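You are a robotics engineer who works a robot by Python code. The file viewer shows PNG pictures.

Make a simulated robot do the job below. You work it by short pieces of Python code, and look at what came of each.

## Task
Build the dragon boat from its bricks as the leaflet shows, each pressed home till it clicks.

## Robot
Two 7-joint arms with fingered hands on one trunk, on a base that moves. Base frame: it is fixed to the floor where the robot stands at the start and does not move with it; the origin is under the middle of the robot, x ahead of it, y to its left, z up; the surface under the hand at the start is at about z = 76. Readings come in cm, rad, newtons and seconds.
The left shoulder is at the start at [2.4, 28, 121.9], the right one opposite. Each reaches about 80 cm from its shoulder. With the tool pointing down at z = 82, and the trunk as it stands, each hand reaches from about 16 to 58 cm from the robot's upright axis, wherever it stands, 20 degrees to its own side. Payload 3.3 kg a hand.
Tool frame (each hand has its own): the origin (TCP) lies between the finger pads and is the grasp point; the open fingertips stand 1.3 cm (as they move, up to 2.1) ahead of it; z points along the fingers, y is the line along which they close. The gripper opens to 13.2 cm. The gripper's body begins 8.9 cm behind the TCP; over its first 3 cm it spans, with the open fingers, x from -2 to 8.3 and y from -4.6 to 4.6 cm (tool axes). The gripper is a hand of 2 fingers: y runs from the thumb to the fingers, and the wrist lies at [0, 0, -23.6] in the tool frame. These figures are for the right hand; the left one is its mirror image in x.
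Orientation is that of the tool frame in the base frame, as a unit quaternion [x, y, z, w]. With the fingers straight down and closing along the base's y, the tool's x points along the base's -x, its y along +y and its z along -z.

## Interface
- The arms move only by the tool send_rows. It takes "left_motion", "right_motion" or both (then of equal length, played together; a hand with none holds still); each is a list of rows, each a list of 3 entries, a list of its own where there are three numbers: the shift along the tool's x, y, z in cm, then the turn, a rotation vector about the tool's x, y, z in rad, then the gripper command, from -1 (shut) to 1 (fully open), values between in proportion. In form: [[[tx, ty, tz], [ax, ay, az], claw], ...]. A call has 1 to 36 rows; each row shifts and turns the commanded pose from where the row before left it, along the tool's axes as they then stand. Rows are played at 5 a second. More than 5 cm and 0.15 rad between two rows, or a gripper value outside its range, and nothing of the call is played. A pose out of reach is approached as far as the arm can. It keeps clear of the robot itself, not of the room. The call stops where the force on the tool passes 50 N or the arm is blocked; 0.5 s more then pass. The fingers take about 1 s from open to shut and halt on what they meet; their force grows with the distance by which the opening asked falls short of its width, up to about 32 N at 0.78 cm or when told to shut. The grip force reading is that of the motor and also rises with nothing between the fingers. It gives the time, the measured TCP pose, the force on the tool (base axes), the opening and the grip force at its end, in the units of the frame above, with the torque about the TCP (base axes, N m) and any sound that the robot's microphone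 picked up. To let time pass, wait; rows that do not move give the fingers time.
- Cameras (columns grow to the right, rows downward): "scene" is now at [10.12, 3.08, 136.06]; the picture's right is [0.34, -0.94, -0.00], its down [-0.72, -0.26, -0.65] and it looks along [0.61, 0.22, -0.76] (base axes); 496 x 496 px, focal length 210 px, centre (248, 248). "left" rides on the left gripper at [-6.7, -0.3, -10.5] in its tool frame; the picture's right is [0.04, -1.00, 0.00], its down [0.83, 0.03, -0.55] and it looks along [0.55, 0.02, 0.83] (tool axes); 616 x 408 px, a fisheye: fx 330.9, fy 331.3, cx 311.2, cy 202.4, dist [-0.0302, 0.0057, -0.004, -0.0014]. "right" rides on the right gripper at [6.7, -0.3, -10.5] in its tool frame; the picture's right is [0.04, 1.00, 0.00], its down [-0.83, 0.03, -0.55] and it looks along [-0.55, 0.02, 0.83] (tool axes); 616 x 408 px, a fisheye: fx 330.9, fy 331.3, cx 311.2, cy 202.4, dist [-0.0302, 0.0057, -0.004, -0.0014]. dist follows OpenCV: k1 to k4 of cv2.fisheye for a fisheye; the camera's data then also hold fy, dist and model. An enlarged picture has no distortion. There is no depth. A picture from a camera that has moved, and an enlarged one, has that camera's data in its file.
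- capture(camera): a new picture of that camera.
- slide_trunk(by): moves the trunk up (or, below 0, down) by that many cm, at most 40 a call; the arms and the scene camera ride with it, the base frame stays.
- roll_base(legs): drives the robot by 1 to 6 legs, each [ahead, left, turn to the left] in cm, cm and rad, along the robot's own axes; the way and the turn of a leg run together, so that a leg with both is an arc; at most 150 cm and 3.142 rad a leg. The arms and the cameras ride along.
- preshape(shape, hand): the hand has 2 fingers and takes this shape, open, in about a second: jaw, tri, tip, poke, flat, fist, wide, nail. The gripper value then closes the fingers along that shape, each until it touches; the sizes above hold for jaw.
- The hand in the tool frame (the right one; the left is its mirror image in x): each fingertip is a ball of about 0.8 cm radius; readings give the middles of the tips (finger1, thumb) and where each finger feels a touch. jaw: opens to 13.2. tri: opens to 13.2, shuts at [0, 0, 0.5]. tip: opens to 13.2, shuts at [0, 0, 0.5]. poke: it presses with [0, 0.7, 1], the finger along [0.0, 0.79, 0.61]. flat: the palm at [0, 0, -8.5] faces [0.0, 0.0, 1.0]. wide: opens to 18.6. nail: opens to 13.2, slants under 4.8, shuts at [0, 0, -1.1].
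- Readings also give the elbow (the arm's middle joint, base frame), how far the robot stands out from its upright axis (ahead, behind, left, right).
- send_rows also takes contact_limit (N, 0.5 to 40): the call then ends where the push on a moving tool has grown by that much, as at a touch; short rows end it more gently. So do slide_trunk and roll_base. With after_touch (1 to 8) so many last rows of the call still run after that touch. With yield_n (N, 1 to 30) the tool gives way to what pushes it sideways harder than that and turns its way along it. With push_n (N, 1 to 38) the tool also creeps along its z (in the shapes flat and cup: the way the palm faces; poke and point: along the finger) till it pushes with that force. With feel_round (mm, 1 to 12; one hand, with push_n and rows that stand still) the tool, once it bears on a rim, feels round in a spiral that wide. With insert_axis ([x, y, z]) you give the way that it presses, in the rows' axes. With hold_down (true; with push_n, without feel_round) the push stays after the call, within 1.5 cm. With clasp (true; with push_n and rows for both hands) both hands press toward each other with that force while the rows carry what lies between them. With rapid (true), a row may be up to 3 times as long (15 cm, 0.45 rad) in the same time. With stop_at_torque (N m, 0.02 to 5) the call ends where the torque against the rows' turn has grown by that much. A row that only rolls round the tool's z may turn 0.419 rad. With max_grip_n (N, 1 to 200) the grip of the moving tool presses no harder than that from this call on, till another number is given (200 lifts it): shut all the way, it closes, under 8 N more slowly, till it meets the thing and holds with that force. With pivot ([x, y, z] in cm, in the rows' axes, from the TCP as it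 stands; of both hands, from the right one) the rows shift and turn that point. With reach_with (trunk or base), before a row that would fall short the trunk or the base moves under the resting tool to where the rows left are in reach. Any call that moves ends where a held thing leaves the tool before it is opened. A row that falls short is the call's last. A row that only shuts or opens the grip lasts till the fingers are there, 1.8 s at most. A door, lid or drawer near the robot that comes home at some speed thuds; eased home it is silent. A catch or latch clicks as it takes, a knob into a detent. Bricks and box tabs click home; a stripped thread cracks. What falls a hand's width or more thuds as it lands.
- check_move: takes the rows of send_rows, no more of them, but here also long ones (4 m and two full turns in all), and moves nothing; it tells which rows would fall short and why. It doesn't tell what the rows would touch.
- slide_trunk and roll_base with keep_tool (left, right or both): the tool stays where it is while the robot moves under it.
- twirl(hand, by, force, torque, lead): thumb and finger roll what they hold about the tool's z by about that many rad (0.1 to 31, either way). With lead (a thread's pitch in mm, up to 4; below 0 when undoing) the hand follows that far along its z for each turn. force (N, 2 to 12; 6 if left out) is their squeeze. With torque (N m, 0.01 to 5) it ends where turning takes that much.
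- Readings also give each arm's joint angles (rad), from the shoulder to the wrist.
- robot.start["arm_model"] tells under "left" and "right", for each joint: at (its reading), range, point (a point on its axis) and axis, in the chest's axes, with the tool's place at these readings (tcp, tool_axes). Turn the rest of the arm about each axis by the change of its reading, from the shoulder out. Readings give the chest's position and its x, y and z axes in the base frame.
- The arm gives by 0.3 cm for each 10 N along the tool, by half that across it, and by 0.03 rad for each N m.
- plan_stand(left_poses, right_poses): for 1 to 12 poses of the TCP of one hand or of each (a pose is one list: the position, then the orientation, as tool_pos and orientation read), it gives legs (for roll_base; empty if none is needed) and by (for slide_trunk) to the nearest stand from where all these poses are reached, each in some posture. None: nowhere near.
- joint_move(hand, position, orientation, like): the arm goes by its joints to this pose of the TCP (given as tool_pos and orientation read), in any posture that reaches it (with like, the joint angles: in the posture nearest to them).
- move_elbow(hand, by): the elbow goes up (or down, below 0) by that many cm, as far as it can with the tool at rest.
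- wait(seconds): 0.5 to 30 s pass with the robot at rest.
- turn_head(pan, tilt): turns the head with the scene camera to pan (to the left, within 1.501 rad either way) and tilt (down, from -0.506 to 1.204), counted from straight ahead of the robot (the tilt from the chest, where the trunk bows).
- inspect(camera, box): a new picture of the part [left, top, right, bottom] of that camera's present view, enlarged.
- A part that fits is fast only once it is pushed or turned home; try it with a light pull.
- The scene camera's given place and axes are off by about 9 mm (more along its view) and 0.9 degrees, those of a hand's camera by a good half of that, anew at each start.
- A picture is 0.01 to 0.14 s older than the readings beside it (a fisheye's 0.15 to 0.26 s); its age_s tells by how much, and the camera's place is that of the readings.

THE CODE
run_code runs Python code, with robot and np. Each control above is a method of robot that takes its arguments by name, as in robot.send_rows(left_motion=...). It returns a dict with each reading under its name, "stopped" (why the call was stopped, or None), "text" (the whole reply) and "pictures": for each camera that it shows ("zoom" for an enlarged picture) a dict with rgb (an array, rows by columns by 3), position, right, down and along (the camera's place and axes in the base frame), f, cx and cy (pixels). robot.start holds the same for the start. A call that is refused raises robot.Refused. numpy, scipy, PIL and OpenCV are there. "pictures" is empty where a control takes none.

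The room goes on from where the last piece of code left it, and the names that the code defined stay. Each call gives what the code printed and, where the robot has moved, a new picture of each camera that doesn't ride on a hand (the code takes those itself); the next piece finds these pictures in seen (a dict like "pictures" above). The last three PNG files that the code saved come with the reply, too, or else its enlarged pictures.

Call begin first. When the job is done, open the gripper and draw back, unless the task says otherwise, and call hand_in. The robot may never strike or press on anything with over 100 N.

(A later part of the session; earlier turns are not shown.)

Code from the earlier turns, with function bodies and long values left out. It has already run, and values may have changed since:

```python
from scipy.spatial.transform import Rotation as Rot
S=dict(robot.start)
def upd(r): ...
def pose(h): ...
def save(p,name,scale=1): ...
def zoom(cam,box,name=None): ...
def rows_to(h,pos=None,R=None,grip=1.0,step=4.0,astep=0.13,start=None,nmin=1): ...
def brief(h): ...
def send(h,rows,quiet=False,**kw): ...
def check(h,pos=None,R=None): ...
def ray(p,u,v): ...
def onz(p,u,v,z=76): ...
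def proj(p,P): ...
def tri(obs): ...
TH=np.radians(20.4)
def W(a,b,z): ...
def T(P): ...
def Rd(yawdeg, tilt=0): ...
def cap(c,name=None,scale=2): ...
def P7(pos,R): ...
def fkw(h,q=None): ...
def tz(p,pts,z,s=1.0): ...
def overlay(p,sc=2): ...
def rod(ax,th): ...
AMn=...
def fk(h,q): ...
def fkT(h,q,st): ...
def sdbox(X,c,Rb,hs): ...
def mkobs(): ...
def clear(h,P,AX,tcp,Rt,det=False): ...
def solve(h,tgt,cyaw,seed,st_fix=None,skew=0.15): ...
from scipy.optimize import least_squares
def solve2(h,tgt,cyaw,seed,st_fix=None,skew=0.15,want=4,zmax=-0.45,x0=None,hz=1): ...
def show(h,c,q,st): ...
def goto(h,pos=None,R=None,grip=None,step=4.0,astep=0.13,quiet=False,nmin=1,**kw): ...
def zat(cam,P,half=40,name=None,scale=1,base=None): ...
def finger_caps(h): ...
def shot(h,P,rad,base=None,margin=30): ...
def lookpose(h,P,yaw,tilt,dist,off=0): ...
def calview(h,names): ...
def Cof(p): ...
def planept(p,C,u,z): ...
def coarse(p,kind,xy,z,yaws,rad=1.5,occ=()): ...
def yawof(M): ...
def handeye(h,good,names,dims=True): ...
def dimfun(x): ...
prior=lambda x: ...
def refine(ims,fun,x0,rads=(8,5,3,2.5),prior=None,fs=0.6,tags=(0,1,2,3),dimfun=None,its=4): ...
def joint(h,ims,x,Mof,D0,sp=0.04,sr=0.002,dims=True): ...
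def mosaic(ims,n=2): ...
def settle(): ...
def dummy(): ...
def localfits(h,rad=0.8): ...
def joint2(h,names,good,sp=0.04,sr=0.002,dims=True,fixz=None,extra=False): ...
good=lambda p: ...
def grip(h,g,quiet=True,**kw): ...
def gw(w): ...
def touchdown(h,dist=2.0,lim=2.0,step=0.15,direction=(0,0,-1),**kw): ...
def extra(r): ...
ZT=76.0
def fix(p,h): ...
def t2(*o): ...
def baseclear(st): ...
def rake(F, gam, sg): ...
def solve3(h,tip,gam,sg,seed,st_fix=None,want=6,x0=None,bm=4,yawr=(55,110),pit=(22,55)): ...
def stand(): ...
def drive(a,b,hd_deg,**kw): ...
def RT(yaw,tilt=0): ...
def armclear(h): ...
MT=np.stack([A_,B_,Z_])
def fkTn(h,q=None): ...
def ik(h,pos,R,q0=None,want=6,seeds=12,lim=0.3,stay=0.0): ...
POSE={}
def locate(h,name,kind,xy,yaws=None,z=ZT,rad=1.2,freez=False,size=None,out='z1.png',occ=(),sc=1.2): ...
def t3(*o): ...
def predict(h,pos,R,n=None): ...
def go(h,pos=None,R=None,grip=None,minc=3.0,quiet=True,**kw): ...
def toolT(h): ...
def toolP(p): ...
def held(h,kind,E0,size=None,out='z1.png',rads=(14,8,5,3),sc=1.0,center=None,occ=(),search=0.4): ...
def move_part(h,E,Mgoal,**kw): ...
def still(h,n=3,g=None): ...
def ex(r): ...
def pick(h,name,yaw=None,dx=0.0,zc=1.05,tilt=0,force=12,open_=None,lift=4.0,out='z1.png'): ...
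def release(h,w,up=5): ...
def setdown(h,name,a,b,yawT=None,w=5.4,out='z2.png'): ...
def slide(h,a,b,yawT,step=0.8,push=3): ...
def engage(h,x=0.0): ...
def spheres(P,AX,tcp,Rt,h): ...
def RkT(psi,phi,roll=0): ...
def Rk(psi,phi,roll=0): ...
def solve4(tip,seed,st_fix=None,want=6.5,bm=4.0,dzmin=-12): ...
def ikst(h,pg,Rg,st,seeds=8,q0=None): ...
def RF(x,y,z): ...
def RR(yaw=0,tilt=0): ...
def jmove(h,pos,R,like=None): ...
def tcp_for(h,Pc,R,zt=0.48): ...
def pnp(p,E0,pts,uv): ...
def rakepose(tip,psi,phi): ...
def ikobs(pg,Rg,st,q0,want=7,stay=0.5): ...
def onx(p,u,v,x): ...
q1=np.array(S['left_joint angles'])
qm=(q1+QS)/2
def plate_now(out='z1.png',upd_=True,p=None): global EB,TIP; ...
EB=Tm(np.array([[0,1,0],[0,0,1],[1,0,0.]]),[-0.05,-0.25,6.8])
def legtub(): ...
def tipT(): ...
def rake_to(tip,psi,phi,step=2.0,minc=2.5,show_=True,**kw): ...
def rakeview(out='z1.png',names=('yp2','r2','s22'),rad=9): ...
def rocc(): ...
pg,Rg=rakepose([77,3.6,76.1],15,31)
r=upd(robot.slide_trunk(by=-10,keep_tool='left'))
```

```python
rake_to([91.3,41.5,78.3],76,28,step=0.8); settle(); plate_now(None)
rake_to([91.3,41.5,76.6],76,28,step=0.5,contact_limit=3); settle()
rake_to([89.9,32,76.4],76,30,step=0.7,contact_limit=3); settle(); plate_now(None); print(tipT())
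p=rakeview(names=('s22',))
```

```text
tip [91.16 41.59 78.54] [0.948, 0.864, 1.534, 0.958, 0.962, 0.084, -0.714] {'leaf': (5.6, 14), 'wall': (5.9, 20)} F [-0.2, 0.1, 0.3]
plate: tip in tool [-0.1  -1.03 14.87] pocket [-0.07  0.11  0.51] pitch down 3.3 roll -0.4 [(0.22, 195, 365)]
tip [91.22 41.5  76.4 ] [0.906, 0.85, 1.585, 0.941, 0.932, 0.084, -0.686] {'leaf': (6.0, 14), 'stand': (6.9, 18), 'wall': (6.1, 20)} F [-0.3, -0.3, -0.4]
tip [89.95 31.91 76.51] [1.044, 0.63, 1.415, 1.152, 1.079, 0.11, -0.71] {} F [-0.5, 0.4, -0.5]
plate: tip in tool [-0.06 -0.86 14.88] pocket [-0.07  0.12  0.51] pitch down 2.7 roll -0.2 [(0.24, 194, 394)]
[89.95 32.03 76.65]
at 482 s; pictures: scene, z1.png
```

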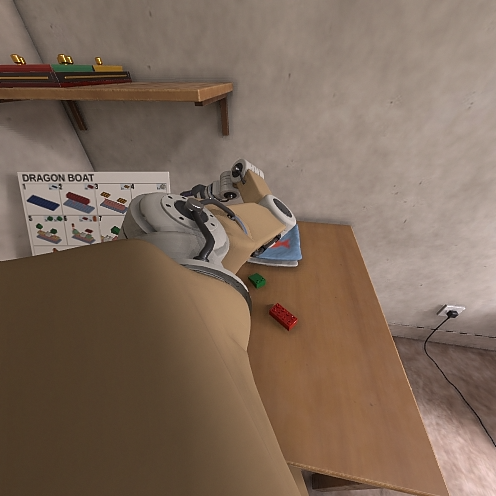

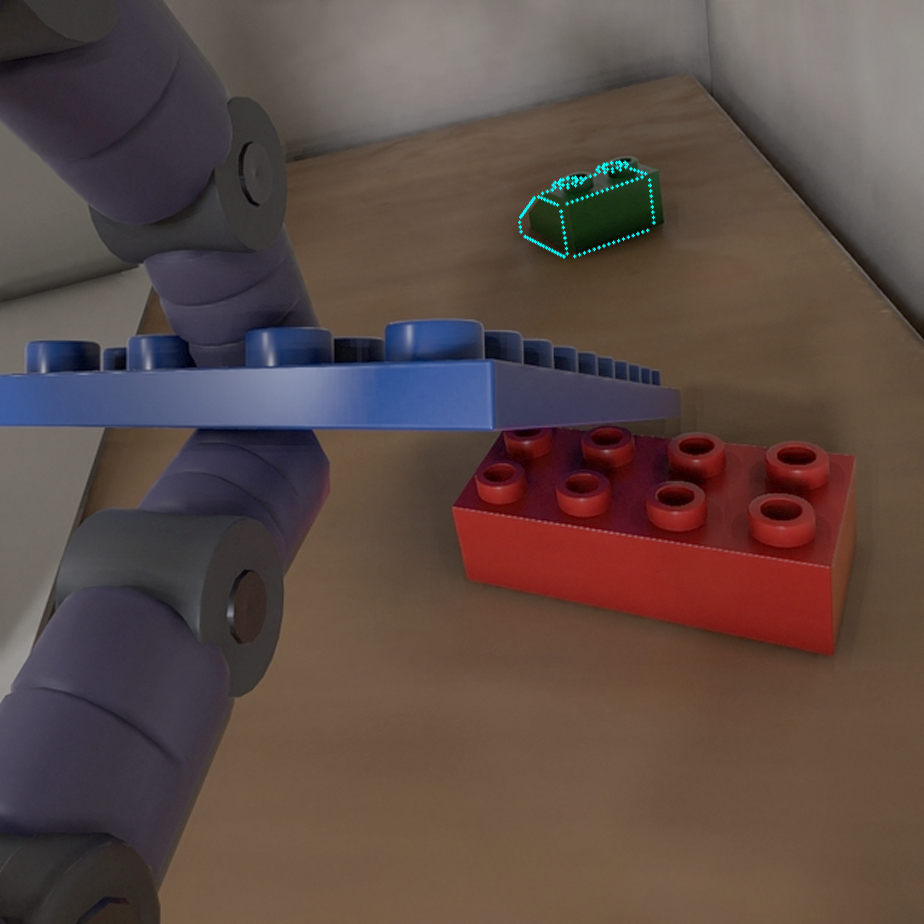

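```python
def lift_off(psi,phi,dz=1.8,fw=0.6):
    t=tipT(); d=np.array([np.cos(np.radians(psi)),np.sin(np.radians(psi)),0]); rake_to(t+d*fw+[0,0,dz],psi,phi,step=0.8,show_=False); settle(); plate_now(None)
def hook(name,psi,phi,side=0.0,gap=0.6):
    kind,M=POSE[name]; X=np.array([T(x) for x in ap(M,model(kind)[0])]); d=np.array([np.cos(np.radians(psi)),np.sin(np.radians(psi)),0]); n=np.array([-d[1],d[0],0])
    tp=np.tan(np.radians(phi+np.degrees(-EB[1,0]))); c=T(M[:3,3]); c[2]=0
    s=((X-c)@d+np.maximum(X[:,2]-76.3,0)/tp).max()+gap
    tip=c+d*s+n*side; tip[2]=max(tipT()[2],78.2); rake_to(tip,psi,phi,step=1,show_=False); settle(); plate_now(None)
    tip[2]=76.3; rake_to(tip,psi,phi,step=0.5,contact_limit=3); return tip
lift_off(76,30)
locate('left','r2','b24',W(90.6,27,0)[:2],np.radians(np.arange(155,175,3))+TH,rad=1.5,occ=rocc(),size=5,out=None)
t=hook('r2',72,31)
rake_to(t+[-3.3,-11,0],70,32,step=0.8,contact_limit=3)
rake_to(t+[-6,-16.5,0],56,33,step=0.8,contact_limit=3); settle(); plate_now(None)
p=rakeview(names=('s22',))
```

```text
plate: tip in tool [-0.09 -1.03 14.86] pocket [-0.07  0.09  0.5 ] pitch down 3.2 roll -0.9 [(0.24, 191, 374)]
r2 score 1.82 T [91.59 27.28 75.92] yawT -202.4 [(0.72, 340, 345)]
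plate: tip in tool [-0.11 -0.98 14.87] pocket [-0.07  0.13  0.51] pitch down 3.1 roll -0.2 [(0.15, 202, 389)]
tip [93.14 32.11 76.32] [1.04, 0.681, 1.424, 1.084, 1.031, 0.063, -0.733] {'wall': (5.6, 20)} F [-0.2, 0.3, 0.0]
tip [89.8  20.93 76.39] [1.087, 0.354, 1.278, 1.388, 1.171, 0.093, -0.77] {} F [1.6, 0.7, -0.3]
tip [87.23 15.51 76.4 ] [0.981, 0.068, 1.218, 1.925, 1.161, -0.185, -1.114] {'shirt': (6.7, 21)} F [0.2, 0.0, -0.2]
plate: tip in tool [-0.12 -0.77 14.89] pocket [-0.07  0.13  0.52] pitch down 2.3 roll -0.2 [(0.12, 192, 431)]
at 495 s; pictures: scene, z1.png
```

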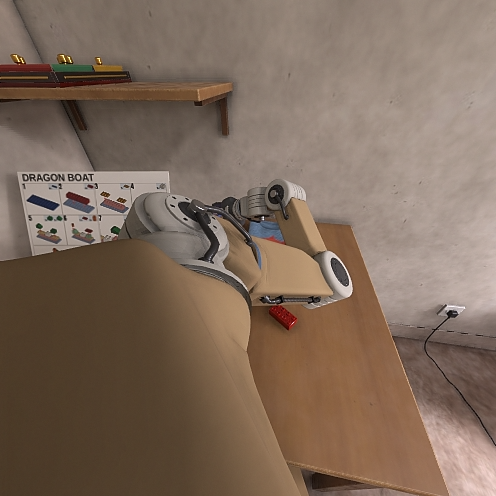

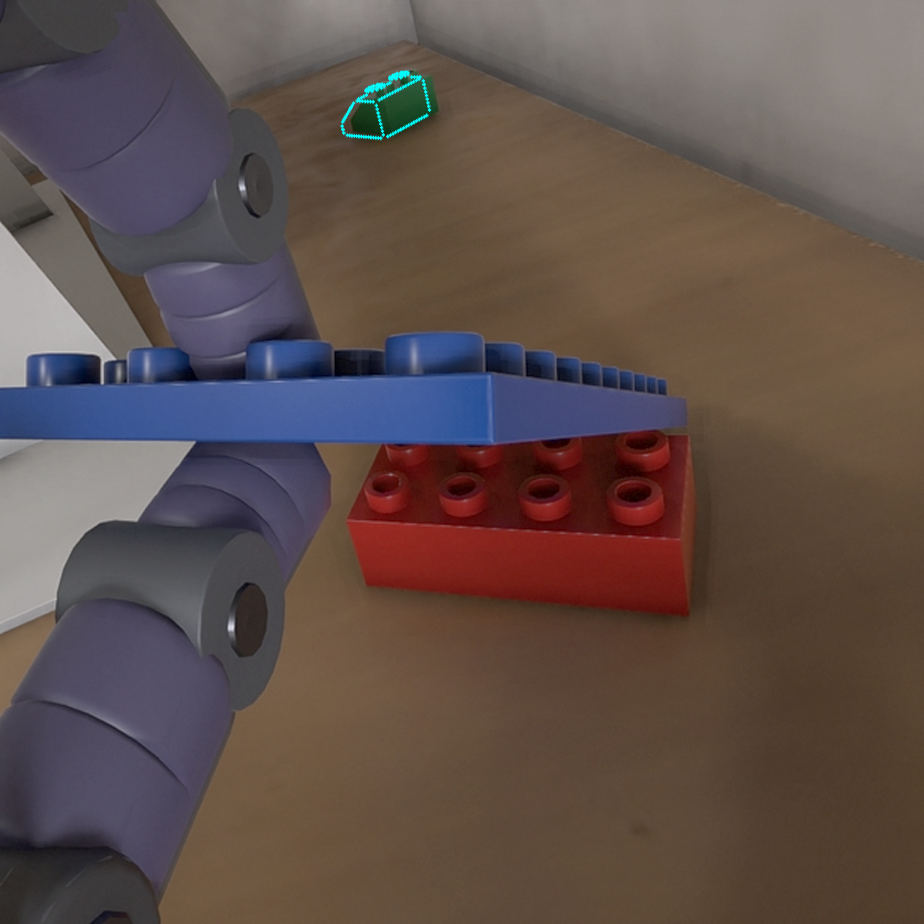

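```python
rake_to([83.2,9.6,76.3],54,34,step=0.8,contact_limit=3)
lift_off(54,34,dz=3.2,fw=1.0)
locate('left','r2','b24',W(80.7,6.2,0)[:2],np.radians(np.arange(135,156,3))+TH,rad=1.5,occ=rocc(),size=5,out=None)
rake_to([89,20,81],68,29)
rake_to([91,32,81],75,27)
rake_to([92,41,80.5],75,25); settle(); plate_now(None)
locate('left','s22','s22',POSE['s22'][1][:2,3],[yawof(POSE['s22'][1])],rad=0.8,occ=rocc(),size=4,sc=1)
for tip,psi,phi in [([92.6,48.8,79.5],74,24),([92.6,48.8,76.6],74,24),([92.6,48.8,76.6],71,24),([92.6,48.8,76.6],74,20)]:
    pg,Rg=rakepose(tip,psi,phi); print(tip,psi,phi,predict('left',MT.T@pg,Rot.from_matrix(MT.T@Rg)),check('left',MT.T@pg,Rot.from_matrix(MT.T@Rg)).split('\n')[0])
```

```text
tip [83.27  9.55 76.2 ] [0.99, -0.148, 1.127, 2.072, 1.21, -0.087, -1.136] {'shirt': (5.1, 21)} F [0.9, 0.2, 0.5]
plate: tip in tool [-0.1  -0.59 14.91] pocket [-0.07  0.12  0.52] pitch down 1.5 roll -0.3 [(0.07, 191, 546)]
r2 score 2.12 T [81.11  6.42 76.04] yawT 144.3 [(0.52, 339, 348)]
tip [89.1  19.92 81.16] [1.122, 0.265, 1.213, 1.566, 1.162, 0.11, -0.915] {} F [-0.3, -0.2, -0.8]
tip [90.79 31.89 80.81] [1.105, 0.609, 1.367, 1.21, 1.059, 0.157, -0.784] {'wall': (6.7, 20)} F [1.0, -0.8, -0.9]
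tip [91.97 41.21 80.5 ] [0.965, 0.812, 1.524, 1.037, 0.918, 0.094, -0.752] {'leaf': (6.3, 14), 'wall': (5.8, 20)} F [-0.5, 0.1, -0.8]
plate: tip in tool [-0.1  -0.65 14.9 ] pocket [-0.07  0.12  0.52] pitch down 1.8 roll -0.2 [(0.2, 190, 499)]
s22 score 1.82 T [92.54 45.03 75.94] yawT 113.3 [(0.27, 112, 114)]
[92.6, 48.8, 79.5] 74 24 ({'leaf': (1.2, 13), 'stand': (6.9, 18), 'wall': (5.5, 20), 'table': (8.1, 21), 'stand2': (6.7, 16)}, array([ 0.79,  1.01,  1.75,  0.79,  0.77,  0.12, -0.72])) every row is in reach
[92.6, 48.8, 76.6] 74 24 ({'leaf': (1.6, 13), 'stand': (5.6, 17), 'wall': (5.5, 20), 'table': (5.2, 21), 'stand2': (6.7, 16), 'foot': (9.3, 18)}, array([ 0.72,  1.01,  1.85,  0.69,  0.73,  0.18, -0.66])) every row is in reach
[92.6, 48.8, 76.6] 71 24 ({'leaf': (0.9, 13), 'stand': (4.5, 17), 'wall': (6.3, 20), 'table': (5.2, 21), 'stand2': (5.1, 16), 'foot': (8.7, 18)}, array([ 0.68,  0.92,  1.82,  0.87,  0.7 ,  0.03, -0.7 ])) every row is in reach
[92.6, 48.8, 76.6] 74 20 ({'leaf': (2.8, 13), 'stand': (4.7, 17), 'foot': (7.8, 18), 'wall': (5.7, 20), 'table': (3.9, 21), 'stand2': (6.7, 17)}, array([ 0.67,  0.96,  1.87,  0.68,  0.69,  0.25, -0.6 ])) every row is in reach
at 506 s; pictures: scene, z1.png
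```

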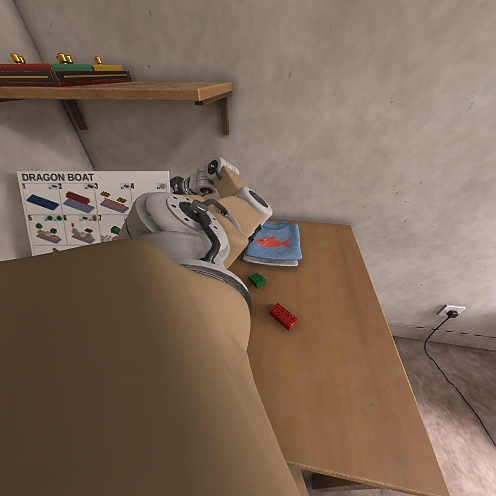

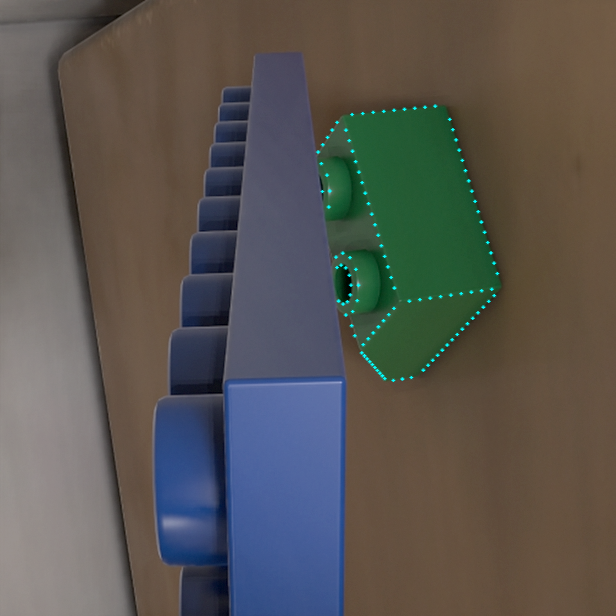

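```python
st=stand(); qn=np.array(S['left_joint angles']); print('elbow now',fkTn('left')[0][3])
def ikel(pg,Rg,q0,ez):
    rng=AMn['left']['rng']
    def res(q):
        F=fkTn('left',q); return np.r_[(F[2]-pg)*5,Rot.from_matrix(F[3]@Rg.T).as_rotvec()*150,(F[0][3][2]-ez)]
    r=least_squares(res,q0,bounds=(rng[:,0]+0.02,rng[:,1]-0.02),max_nfev=80); return r.cost,r.x
for tip,psi,phi in [([93.1,47.1,77.4],75,22),([93.1,47.1,77.4],72,22),([92.6,48.8,76.6],74,22)]:
    pg,Rg=rakepose(tip,psi,phi); q=qn
    for ez in (104,101,98,95):
        c,q=ikel(pg,Rg,q,ez); print(tip,psi,ez,round(c,2),q,{k:v for k,v in clear('left',*fkTn('left',q),det=True).items() if v[0]<6})
```

```text
elbow now [63.35 -7.62 98.84]
[93.1, 47.1, 77.4] 75 104 0.06 [ 0.63  1.22  1.54  0.05  0.98  0.22 -0.09] {'leaf': (4.6, 10), 'wall': (4.6, 20), 'table': (5.4, 21)}
[93.1, 47.1, 77.4] 75 101 0.0 [ 0.54  1.11  1.28  0.21  1.02 -0.09  0.05] {'leaf': (5.8, 10), 'wall': (4.7, 20), 'table': (5.4, 21)}
[93.1, 47.1, 77.4] 75 98 0.0 [ 0.31  1.04  0.95  0.33  1.   -0.55  0.35] {'leaf': (5.4, 10), 'wall': (4.7, 20), 'table': (5.4, 21)}
[93.1, 47.1, 77.4] 75 95 0.12 [-0.13  1.    0.74  0.61  0.82 -1.07  0.78] {'leaf': (1.5, 10), 'wall': (4.7, 20), 'table': (5.4, 21)}
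[93.1, 47.1, 77.4] 72 104 0.0 [ 1.32  1.04  2.33  0.99 -0.13  0.3  -1.58] {'leaf': (2.0, 13), 'stand': (5.2, 18), 'table': (5.4, 21)}
[93.1, 47.1, 77.4] 72 101 0.0 [ 1.1   0.95  2.12  0.98  0.22  0.29 -1.23] {'leaf': (1.6, 13), 'stand': (5.2, 18), 'table': (5.4, 21)}
[93.1, 47.1, 77.4] 72 98 0.0 [ 0.86  0.9   1.89  0.91  0.57  0.19 -0.85] {'leaf': (2.4, 13), 'stand': (5.2, 18), 'table': (5.4, 21)}
[93.1, 47.1, 77.4] 72 95 0.0 [ 0.41  0.9   1.41  0.71  0.98 -0.24 -0.19] {'leaf': (4.9, 14), 'stand': (5.2, 18), 'table': (5.4, 21)}
[92.6, 48.8, 76.6] 74 104 0.06 [ 1.25  1.14  2.55  0.84 -0.28  0.36 -1.73] {'leaf': (1.8, 13), 'stand': (5.1, 17), 'wall': (5.6, 20), 'table': (4.6, 21)}
[92.6, 48.8, 76.6] 74 101 0.0 [ 1.04  1.02  2.23  0.85  0.18  0.38 -1.25] {'leaf': (0.9, 13), 'stand': (5.1, 17), 'wall': (5.6, 20), 'table': (4.6, 21)}
[92.6, 48.8, 76.6] 74 98 0.0 [ 0.66  0.98  1.83  0.67  0.74  0.19 -0.58] {'leaf': (2.5, 13), 'stand': (5.1, 17), 'wall': (5.6, 20), 'table': (4.6, 21)}
[92.6, 48.8, 76.6] 74 95 0.0 [-0.05  0.97  0.9   0.56  0.88 -0.87  0.59] {'leaf': (1.5, 10), 'stand': (5.1, 17), 'wall': (5.6, 20), 'table': (4.6, 21)}
at 506 s; pictures: none, as the robot has not moved
```

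```python
r=upd(robot.move_elbow(hand='left',by=-2.5)); print(ex(r),S['left_joint angles'],fkTn('left')[0][3],armclear('left'))
for tip in ([92.3,43,80],[92.7,45,79.8],[92.9,46.2,79.5],[93.1,47.2,79.3]):
    rake_to(tip,74,22,step=0.8,minc=3.0,contact_limit=3)
    if armclear('left').get('leaf',(9,))[0]<3.3: break
settle(); plate_now(None); print(tipT())
p=rakeview(names=('s22',),rad=6)
```

```text
['left_touch: [[0.04, 0.55, 0.46], [-0.06, -0.26, 0.39]]'] [0.709, 0.848, 1.292, 0.918, 1.157, -0.178, -0.464] [62.55 -4.56 96.64] {'leaf': (6.1, 14), 'stand': (8.7, 21), 'wall': (5.8, 20), 'table': (9.6, 21), 'stand2': (8.9, 19)}
tip [92.48 42.9  80.15] [0.627, 0.829, 1.353, 0.904, 1.079, -0.155, -0.415] {'leaf': (5.8, 14), 'wall': (5.9, 20)} F [-0.2, 0.4, 0.5]
tip [92.66 44.99 79.64] [0.606, 0.894, 1.407, 0.796, 1.037, -0.124, -0.375] {'leaf': (5.2, 14), 'stand': (6.8, 18), 'wall': (5.6, 20)} F [-0.7, -0.2, -0.5]
tip [92.89 46.09 79.68] [0.572, 0.916, 1.447, 0.768, 1.0, -0.126, -0.361] {'leaf': (4.8, 14), 'stand': (6.5, 18), 'wall': (5.6, 20)} F [-0.7, -0.2, -0.7]
tip [93.25 47.32 79.51] [0.557, 0.965, 1.485, 0.672, 0.967, -0.089, -0.33] {'leaf': (5.0, 13), 'stand': (6.6, 18), 'wall': (5.2, 20)} F [0.7, 0.5, -0.1]
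plate: tip in tool [-0.12 -0.71 14.88] pocket [-0.08  0.12  0.51] pitch down 2.0 roll -0.3 [(0.17, 193, 447)]
[93.3  47.25 79.43]
at 512 s; pictures: scene, z1.png
```

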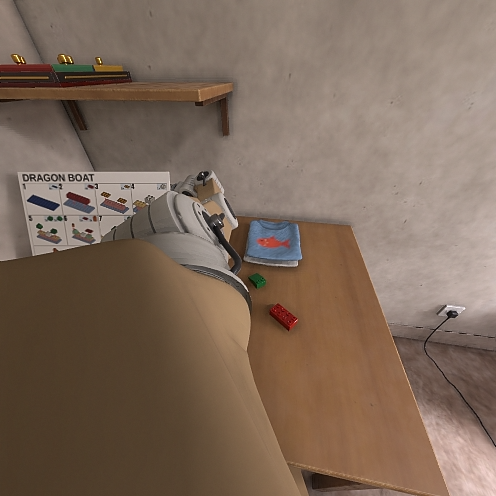

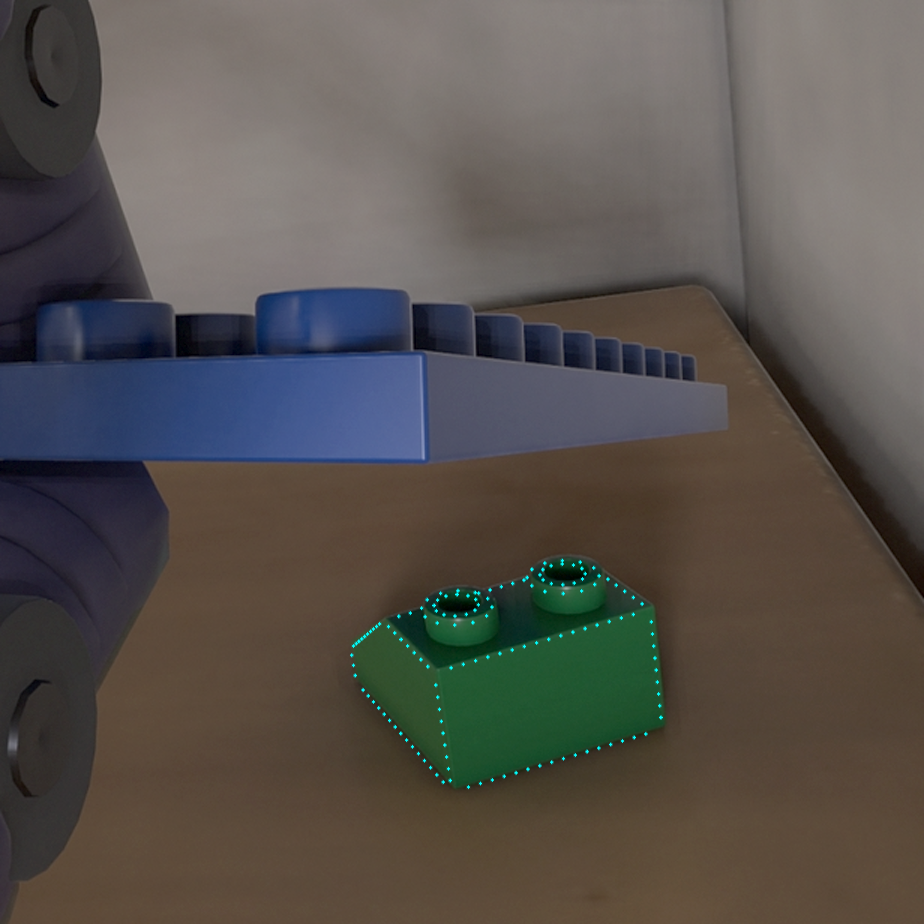

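```python
rake_to([93.3,47.7,77.1],74,23,step=0.5,minc=3.0,contact_limit=3); settle()
rake_to([92.4,43.7,77.0],74,26,step=0.4,minc=3.0,contact_limit=3); settle(); plate_now(None); print(tipT())
p=rakeview(names=('s22',),rad=6)
```

```text
tip [93.03 47.7  76.97] [0.552, 1.037, 1.559, 0.49, 0.937, 0.0, -0.269] {'leaf': (4.5, 13), 'stand': (6.2, 18), 'wall': (5.0, 20), 'table': (5.5, 21)} F [0.1, 0.9, -0.7]
tip [92.44 43.98 77.02] [0.623, 0.901, 1.428, 0.777, 1.042, -0.154, -0.379] {'leaf': (5.4, 14), 'stand': (6.4, 18), 'wall': (5.6, 20), 'table': (6.5, 21)} F [-0.5, -0.4, -1.1]
plate: tip in tool [-0.17 -0.55 14.88] pocket [-0.08  0.12  0.5 ] pitch down 1.4 roll -0.5 [(0.13, 189, 554)]
[92.39 43.88 77.1 ]
at 517 s; pictures: scene, z1.png
```

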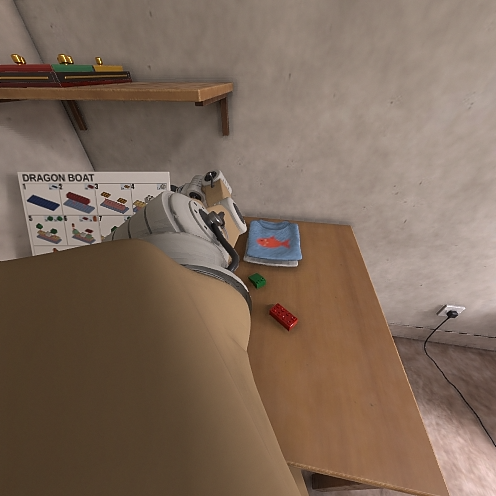

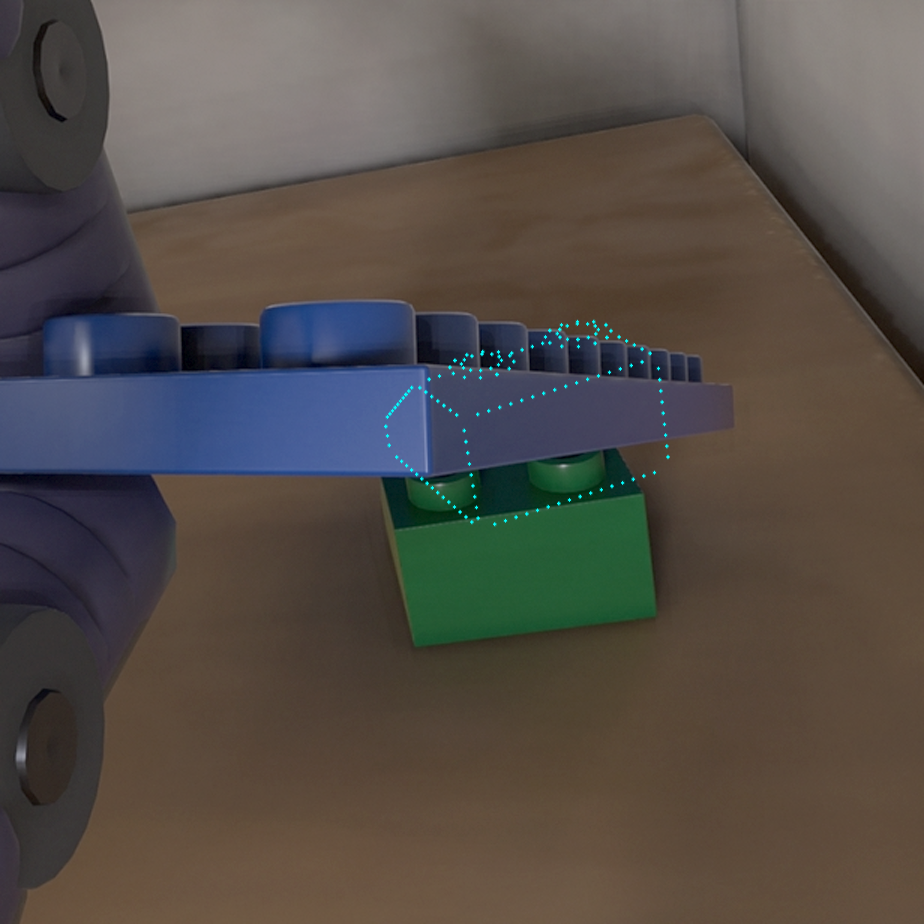

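```python
rake_to([92.5,44.2,76.5],75,28,step=0.4,minc=3.0,contact_limit=3)
rake_to([91.2,35,76.3],76,30,step=0.7,minc=3.0,contact_limit=3); settle(); plate_now(None)
rake_to([90.2,25,76.3],78,32,step=0.7,minc=3.0,contact_limit=3); settle(); plate_now(None); print(tipT())
p=rakeview(names=('r2',),rad=7)
```

```text
tip [92.56 44.3  76.48] [0.658, 0.979, 1.445, 0.651, 1.044, -0.126, -0.367] {'leaf': (5.4, 14), 'stand': (6.8, 18), 'wall': (5.0, 20), 'table': (6.5, 21)} F [0.0, 0.8, 0.3]
tip [91.23 34.94 76.36] [0.831, 0.778, 1.23, 0.894, 1.255, -0.141, -0.445] {'wall': (5.8, 20)} F [-0.4, 0.4, -0.7]
plate: tip in tool [-0.19 -0.18 14.92] pocket [-0.08  0.12  0.52] pitch down -0.1 roll -0.7 [(0.26, 245, 725)]
tip [90.28 24.91 76.34] [1.121, 0.576, 1.297, 0.988, 1.243, 0.211, -0.513] {'wall': (6.3, 20)} F [0.3, -0.3, 0.8]
plate: tip in tool [-0.25  0.12 14.94] pocket [-0.08  0.    0.53] pitch down -1.7 roll -3.3 [(0.46, 215, 736)]
[90.37 25.07 76.59]
at 528 s; pictures: scene, z1.png
```

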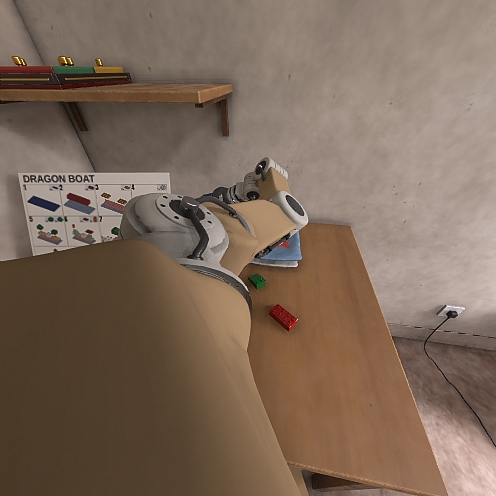

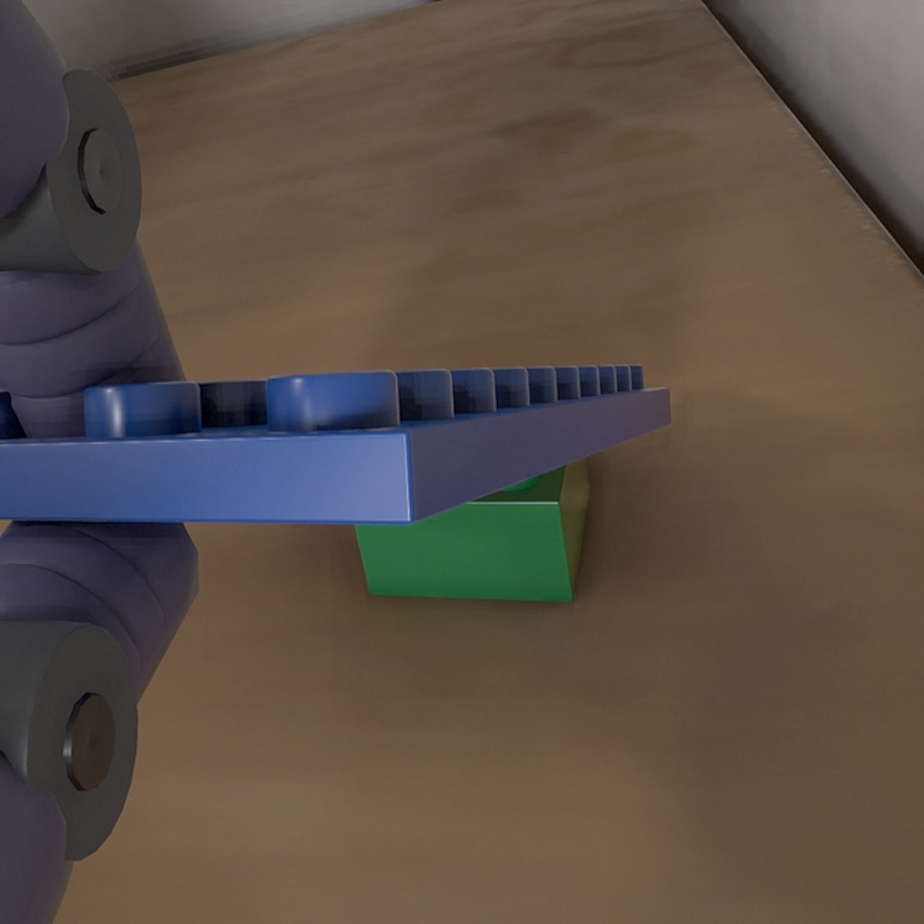

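```python
rake_to([89.7,17,76.2],76,36,step=0.7,minc=3.0,contact_limit=3); settle(); plate_now(None)
rake_to([89.2,9.8,76.2],74,38,step=0.7,minc=2.5,contact_limit=3)
lift_off(74,38,dz=3.5,fw=0.8)
rake_to(tipT()+[0,2,1.5],68,34); settle()
locate('left','s22','s22',W(88.4,6.8,0)[:2],np.radians(np.arange(62,95,4))+TH,rad=1.5,occ=rocc(),size=4,out=None)
p=rakeview(names=('r2','s22','yp2'),rad=11)
```

```text
tip [89.63 17.24 76.41] [1.306, 0.436, 1.333, 1.087, 1.237, 0.349, -0.6] {'shirt': (6.1, 21)} F [1.0, -0.3, -0.5]
plate: tip in tool [-0.22  0.17 14.94] pocket [-0.09 -0.01  0.53] pitch down -2.0 roll -3.7 [(0.5, 212, 757)]
tip [89.23  9.64 76.06] [1.4, 0.314, 1.356, 1.08, 1.257, 0.452, -0.565] {'shirt': (5.5, 21)} F [-0.8, -0.7, 0.9]
plate: tip in tool [-0.24 -0.01 14.94] pocket [-0.08 -0.05  0.53] pitch down -1.4 roll -4.3 [(0.38, 231, 737)]
tip [89.39 12.14 80.85] [1.332, 0.185, 1.255, 1.454, 1.164, 0.309, -0.88] {} F [-0.1, -0.1, -0.8]
s22 score 1.71 T [88.84  7.52 75.99] yawT 75.1 [(0.36, 174, 178)]
at 538 s; pictures: scene, z1.png
```

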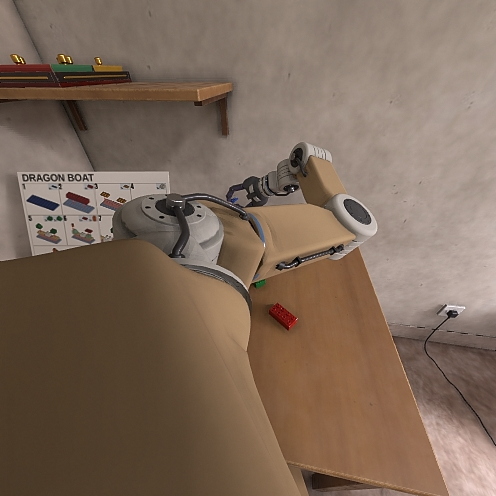

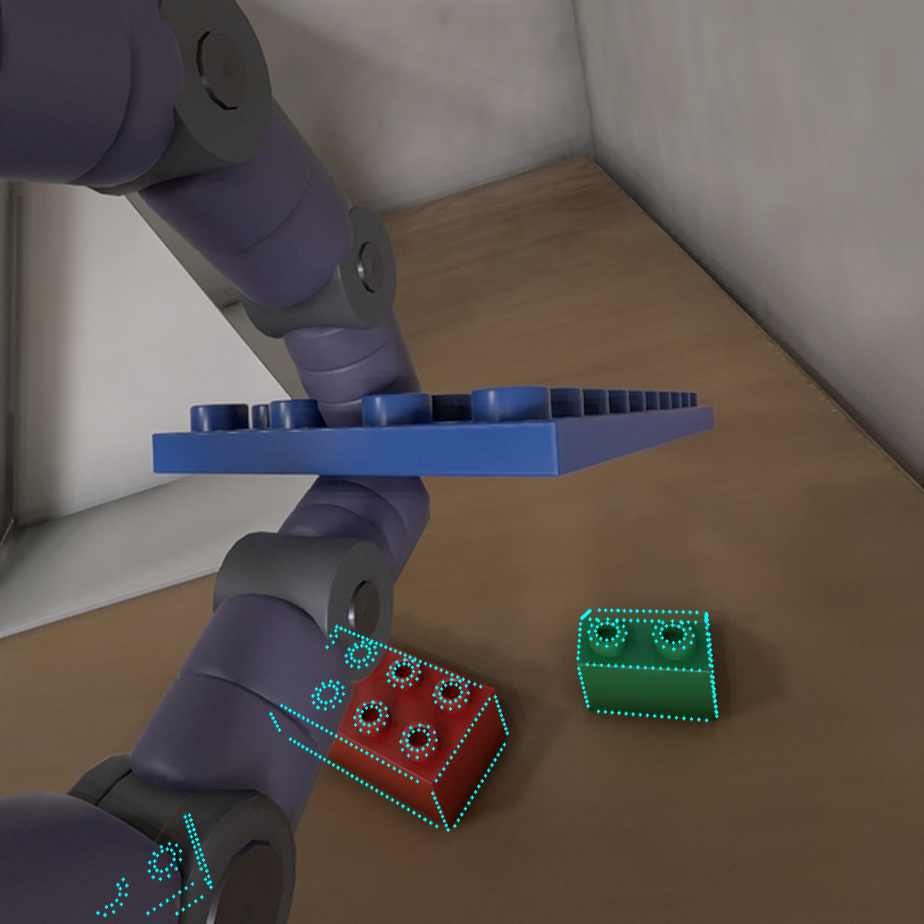

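```python
for nm,yaws in [('s22',[75,255]),('r2',[144,-36]),('yp2',[30,210])]:
    P=POSE[nm][1][:3,3]+[0,0,1.5]
    for yw in yaws:
        for tilt in ((0,15 if yw==75 else -15) if nm=='s22' else (0,)):
            c,q=ik('left',P,RT(yw,tilt),seeds=6)[0]; F=fkTn('left',q); print(nm,yw,tilt,round(c,2),q,np.linalg.norm(F[2]-T(P)).round(2),{k:v for k,v in clear('left',*F,det=True).items() if v[0]<7 and k!='table'})
```

```text
s22 75 0 0.76 [ 0.79  1.14  0.78  0.33  0.75 -1.6   2.  ] 0.07 {'wall': (6.9, 15)}
s22 75 15 1.34 [1.61 1.2  2.08 0.3  1.21 0.66 0.8 ] 0.07 {'shelf': (5.4, 7), 'brk2': (6.3, 12)}
s22 255 0 0.76 [ 0.79  1.14  0.78  0.33  0.75 -1.6  -1.14] 0.07 {'brk': (6.9, 15), 'wall': (6.9, 15)}
s22 255 -15 1.5 [ 0.79  1.02  0.52  0.45  1.17 -1.53 -1.37] 0.11 {'shirt': (5.1, 20)}
r2 144 0 5.73 [ 1.38  1.78 -1.53  1.05 -1.42  0.15 -0.21] 0.09 {'leaf': (4.6, 20), 'shelf': (5.1, 6), 'brk2': (5.0, 10), 'shirt': (6.9, 22)}
r2 -36 0 6.24 [ 1.47  1.77 -1.58  1.03 -1.45  0.11  2.91] 0.06 {'leaf': (5.3, 15), 'shelf': (5.4, 6), 'brk2': (5.1, 11)}
yp2 30 0 3.84 [ 1.19  1.99 -1.47  1.72 -1.25  0.13 -1.72] 0.09 {'shelf': (5.6, 10), 'brk2': (5.4, 12), 'shirt': (3.6, 21)}
yp2 210 0 3.41 [2.05 0.72 1.78 1.76 1.04 0.22 2.31] 0.1 {'shelf': (6.0, 10), 'brk2': (5.5, 12), 'shirt': (3.6, 22)}
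at 538 s; pictures: none, as the robot has not moved
```

```python
rake_to([89,8,86],55,26); rake_to([88,1,88],40,20)
r=upd(robot.slide_trunk(by=7.5)); print(r['stopped'],stand(),T(pose('left')[0]),S['left_joint angles']); legtub()
drive(-1,-17.5,-65.2); legtub()
drive(-21,-26,-65.2); drive(-26,-54,-65.2); settle(); plate_now(None)
```

```text
tip [88.99  8.2  85.98] [1.161, -0.094, 1.075, 1.855, 1.11, 0.164, -1.107] {} F [0.9, -0.5, -0.2]
tip [87.91  0.86 88.03] [0.826, -0.286, 0.728, 2.173, 1.223, -0.014, -1.182] {} F [0.2, 0.6, -0.2]
None [  9.62 -13.26  -1.14  -4.49] [ 77.11  -7.97 100.42] [0.808, -0.295, 0.745, 2.142, 1.206, 0.0, -1.155]
leg [30.5  5.8] [32.1  9.2] tub [-17.5  30.6] model 4.2 {}
stand [ -0.88 -17.59] -65.3 dz -4.4 None ['left_touch: [[-0.04, 0.44, 0.55], [0.02, -0.17, 0.38]]']
leg [30.9 17.2] [32.5 20.7] tub [-17.2  41.9] model 4.8 {}
stand [-21.39 -25.62] -65.5 dz -4.4 None ['left_touch: [[0.1, 0.56, 0.57], [0.01, -0.21, 0.42]]']
stand [-26.21 -54.82] -65.4 dz -4.5 None ['left_touch: [[-0.03, 0.5, 0.48], [0.05, -0.12, 0.35]]']
plate: tip in tool [-0.24 -0.3  14.96] pocket [-0.04  0.13  0.57] pitch down 0.4 roll -0.8 [(0.26, 188, 629)]
at 550 s; pictures: scene, 936_zoom.png
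```

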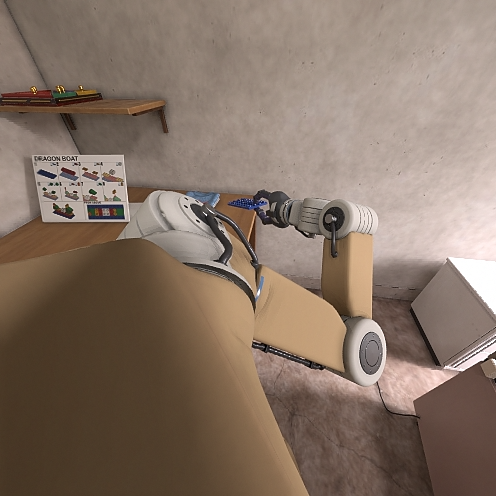

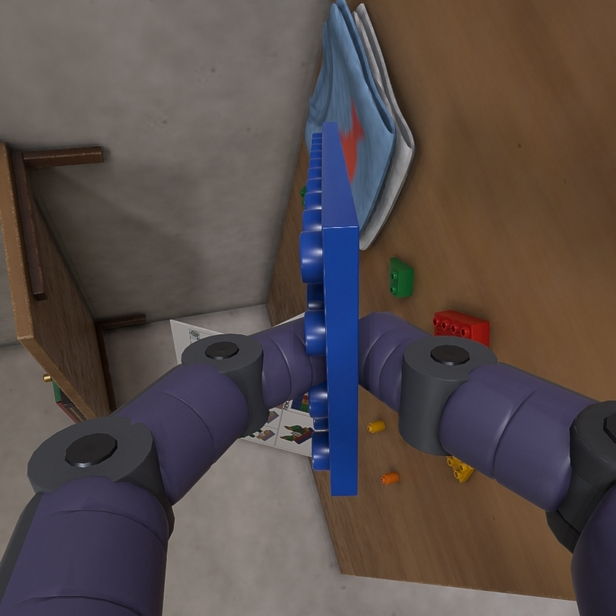

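```python
drive(*stand()[:2],-35,keep_tool='left'); print(T(pose('left')[0]),S['left_joint angles'])
print(check('left',W(38,-31,96),Rk(10,15)))
go('left',W(38,-31,96),Rk(10,15),step=2.5,astep=0.07); print(S['left_joint angles'])
drive(*stand()[:2],0,keep_tool='left'); print(T(pose('left')[0]),S['left_joint angles'])
upd(robot.turn_head(pan=0.5,tilt=0.85))
print(check('left',W(23.3,-28,84),Rk(0,0)))
```

```text
stand [-26.65 -54.7 ] -65.1 dz -4.4 None ['left_touch: [[0.01, 0.52, 0.48], [-0.01, -0.25, 0.43]]', 'cut short: leg 1']
[ 41.27 -49.53 100.64] [0.812, -0.295, 0.744, 2.138, 1.208, 0.005, -1.155]
left hand would fall short: row 2, 3, 4 (row 2: joint 4 at its end (1 is at the shoulder); short by 1.1 cm and 0.035 rad; another posture of the arm reaches the last pose; with reach_with the robot looks for a place from which the rows are in reach)
left fingertips at the last pose, as now bent (base frame): [[46.9, -15.6, 96.6], [46.5, -15.8, 95.1]]
SHORT ['left hand out of reach, approached as far as the arm can: row 4 (row 4: joint 4 at its end (1 is at the shoulder); short by 0.9 cm and 0.017 rad)', "left joints allow a turn about the tool's z of: [1.396, -4.189]"]
[0.438, -0.206, 0.846, 2.513, 1.169, -0.6, -1.223]
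stand [-26.22 -54.48] -64.5 dz -4.2 None ['left_touch: [[0.0, 0.52, 0.43], [0.0, -0.2, 0.42]]', 'cut short: leg 1']
[ 39.83 -41.29  98.57] [0.445, -0.216, 0.831, 2.508, 1.166, -0.585, -1.223]
left hand would fall short: row 1, 2, 3, 4, 5, 6 (row 1: the arm would meet the robot's body; short by 4.0 cm and 0.087 rad; another posture of the arm reaches the last pose; with reach_with the robot looks for a place from which the rows are in reach)
left fingertips at the last pose, as now bent (base frame): [[31.9, -18.0, 84.7], [31.9, -18.0, 83.2]]
at 554 s; pictures: scene
```

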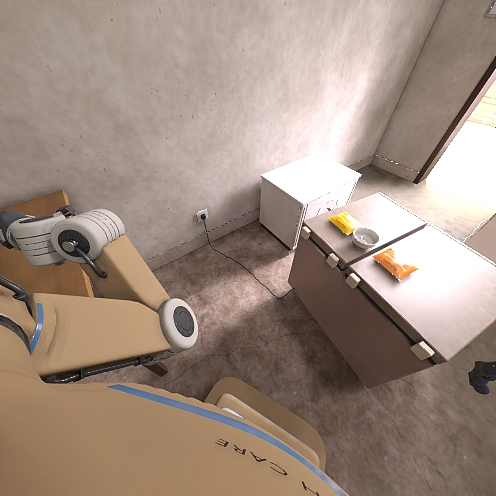

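```python
go('left',W(41.3,-49.5,101),Rk(40,20),step=2.5,astep=0.07)
for qq in (qm,q1):
    F=fkTn('left',qq); jmove('left',MT.T@F[2],Rot.from_matrix(MT.T@F[3]),qq)
drive(-26,-54,0); settle(); plate_now(None); print(T(pose('left')[0]))
```

```text
[ 43.25 -71.09 117.64] [0.422, 0.36, -0.141, 2.18, 1.216, -0.52, -0.48] ['left_touch: [[0.05, 0.52, 0.39], [-0.01, -0.26, 0.42]]'] {}
[ 21.39 -89.8   96.29] [0.073, 0.29, -0.243, 2.204, 0.246, -0.904, 0.157] ['left_touch: [[-0.02, 0.52, 0.45], [0.04, -0.22, 0.36]]'] {}
stand [-26.11 -54.25] -0.1 dz -4.4 None ['left_touch: [[0.02, 0.53, 0.4], [-0.04, -0.17, 0.46]]']
plate: tip in tool [-0.18 -0.91 14.98] pocket [-0.06  0.12  0.61] pitch down 2.8 roll -1.5 [(0.35, 235, 439)]
[ 26.26 -26.36  96.32]
at 563 s; pictures: scene, 951_zoom.png
```

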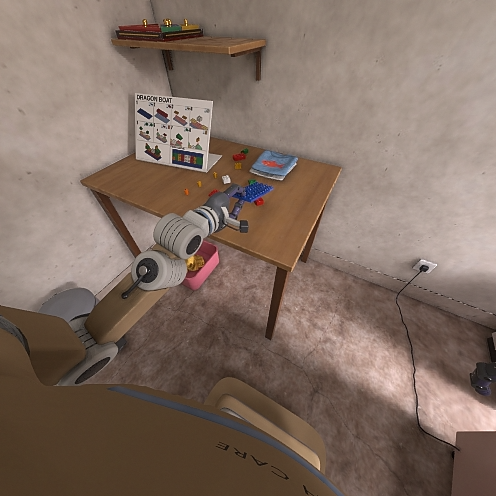

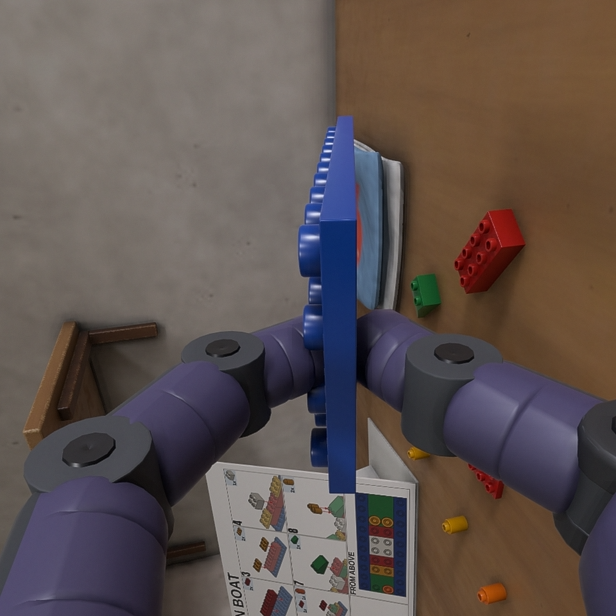

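```python
goto('left',W(23.4,-29,84),Rk(0,0),step=2,astep=0.06,quiet=True); goto('left',W(23.4,-29,78.2),Rk(0,0),step=1,quiet=True); settle(); plate_now(None)
goto('left',W(23.4,-29,76.45),Rk(0,0),step=0.3,contact_limit=3); settle(); plate_now(None); M=toolT('left')@EB; print(T(M[:3,3]),M[:3,2])
grip('left',gw(1.6)); settle(); grip('left',gw(4)); settle()
p=shot('left',ap(toolT('left'),[0,0,2.5]),6); save(p,'z1.png')
goto('left',W(16,-29,76.45),step=1,contact_limit=3); goto('left',W(16,-29,82),step=2); settle()
M,p=locate('left','blue','blue',M[:2,3],[yawof(M)],rad=0.5,size=9,out='z2.png',freez=True)
```

```text
plate: tip in tool [-0.2  -1.15 14.99] pocket [-0.05  0.17  0.64] pitch down 4.0 roll -0.1 [(0.23, 224, 427)]
left pos [32.18, -19.08, 76.59] q [0.401, 0.579, 0.583, 0.405] F [0.0, -0.8, -0.1] T [0.04, -0.01, 0.02] w 0.22 gf 24.9 stop None
plate: tip in tool [-0.12 -0.62 15.06] pocket [-0.05  0.18  0.68] pitch down 1.9 roll 0.3 [(0.22, 167, 478)]
[ 30.57 -29.16  76.26] [0.03 0.01 1.  ]
left pos [24.96, -21.7, 76.39] q [0.402, 0.583, 0.58, 0.402] F [-0.2, -0.5, -0.9] T [0.03, 0.05, 0.0] w 4.11 gf 0.0 stop None
left pos [25.15, -21.74, 82.12] q [0.403, 0.583, 0.581, 0.401] F [-0.1, 0.7, 0.2] T [0.04, 0.01, 0.0] w 4.11 gf 0.1 stop None
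blue score 2.2 T [ 30.7  -29.06  76.  ] yawT -0.5 [(0.66, 1116, 1189)]
at 578 s; pictures: scene, z1.png, z2.png
```

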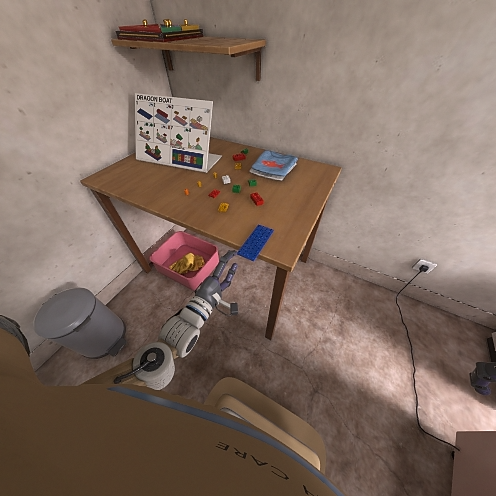

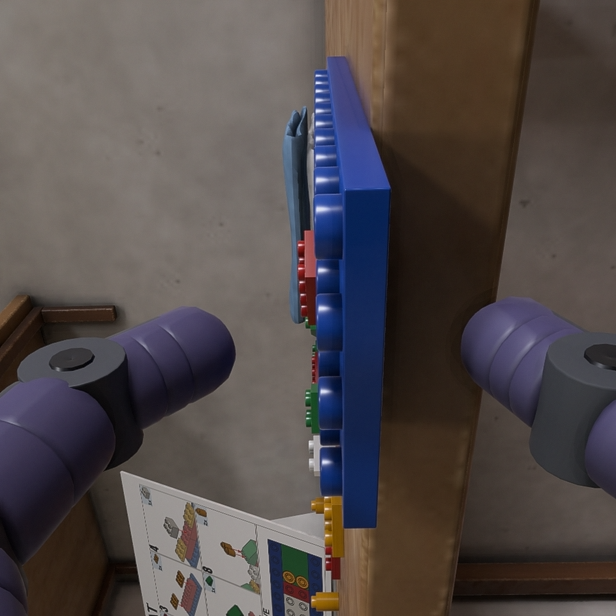

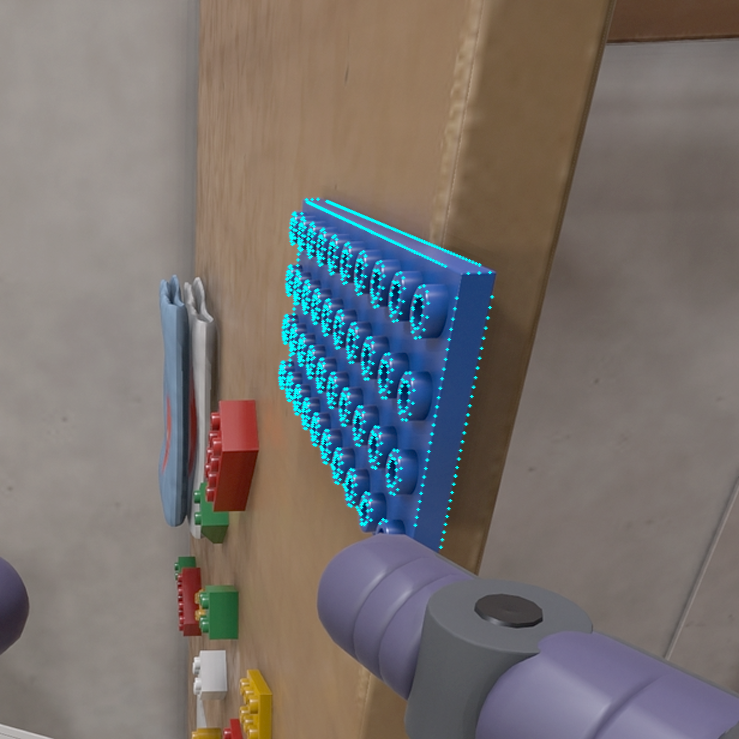

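```python
POSE['blue']=('blue',Tp(*M[:2,3],ZT,yawof(M)))
goto('left',W(14,-28,95),Rk(0,10),step=3,quiet=True)
r=upd(robot.slide_trunk(by=4.5))
pos=RF(36,36,96); R=RR(200,0)
o=ik('left',pos,R,seeds=12)
for c,q in o[:5]: print(round(c,2),q,fkTn('left',q)[0][3])
```

```text
0.07 [ 2.2   0.85 -2.29  1.95 -1.2   0.28  1.36] [ -5.35  -6.08 132.5 ]
0.07 [ 2.2   0.85 -2.29  1.95 -1.2   0.28  1.36] [ -5.35  -6.08 132.5 ]
0.07 [ 2.2   0.85 -2.29  1.95 -1.2   0.28  1.36] [ -5.35  -6.08 132.5 ]
0.07 [ 2.2   0.85 -2.29  1.95 -1.2   0.28  1.36] [ -5.35  -6.08 132.5 ]
0.07 [ 2.2   0.85 -2.29  1.95 -1.2   0.28  1.36] [ -5.35  -6.08 132.5 ]
at 580 s; pictures: scene
```

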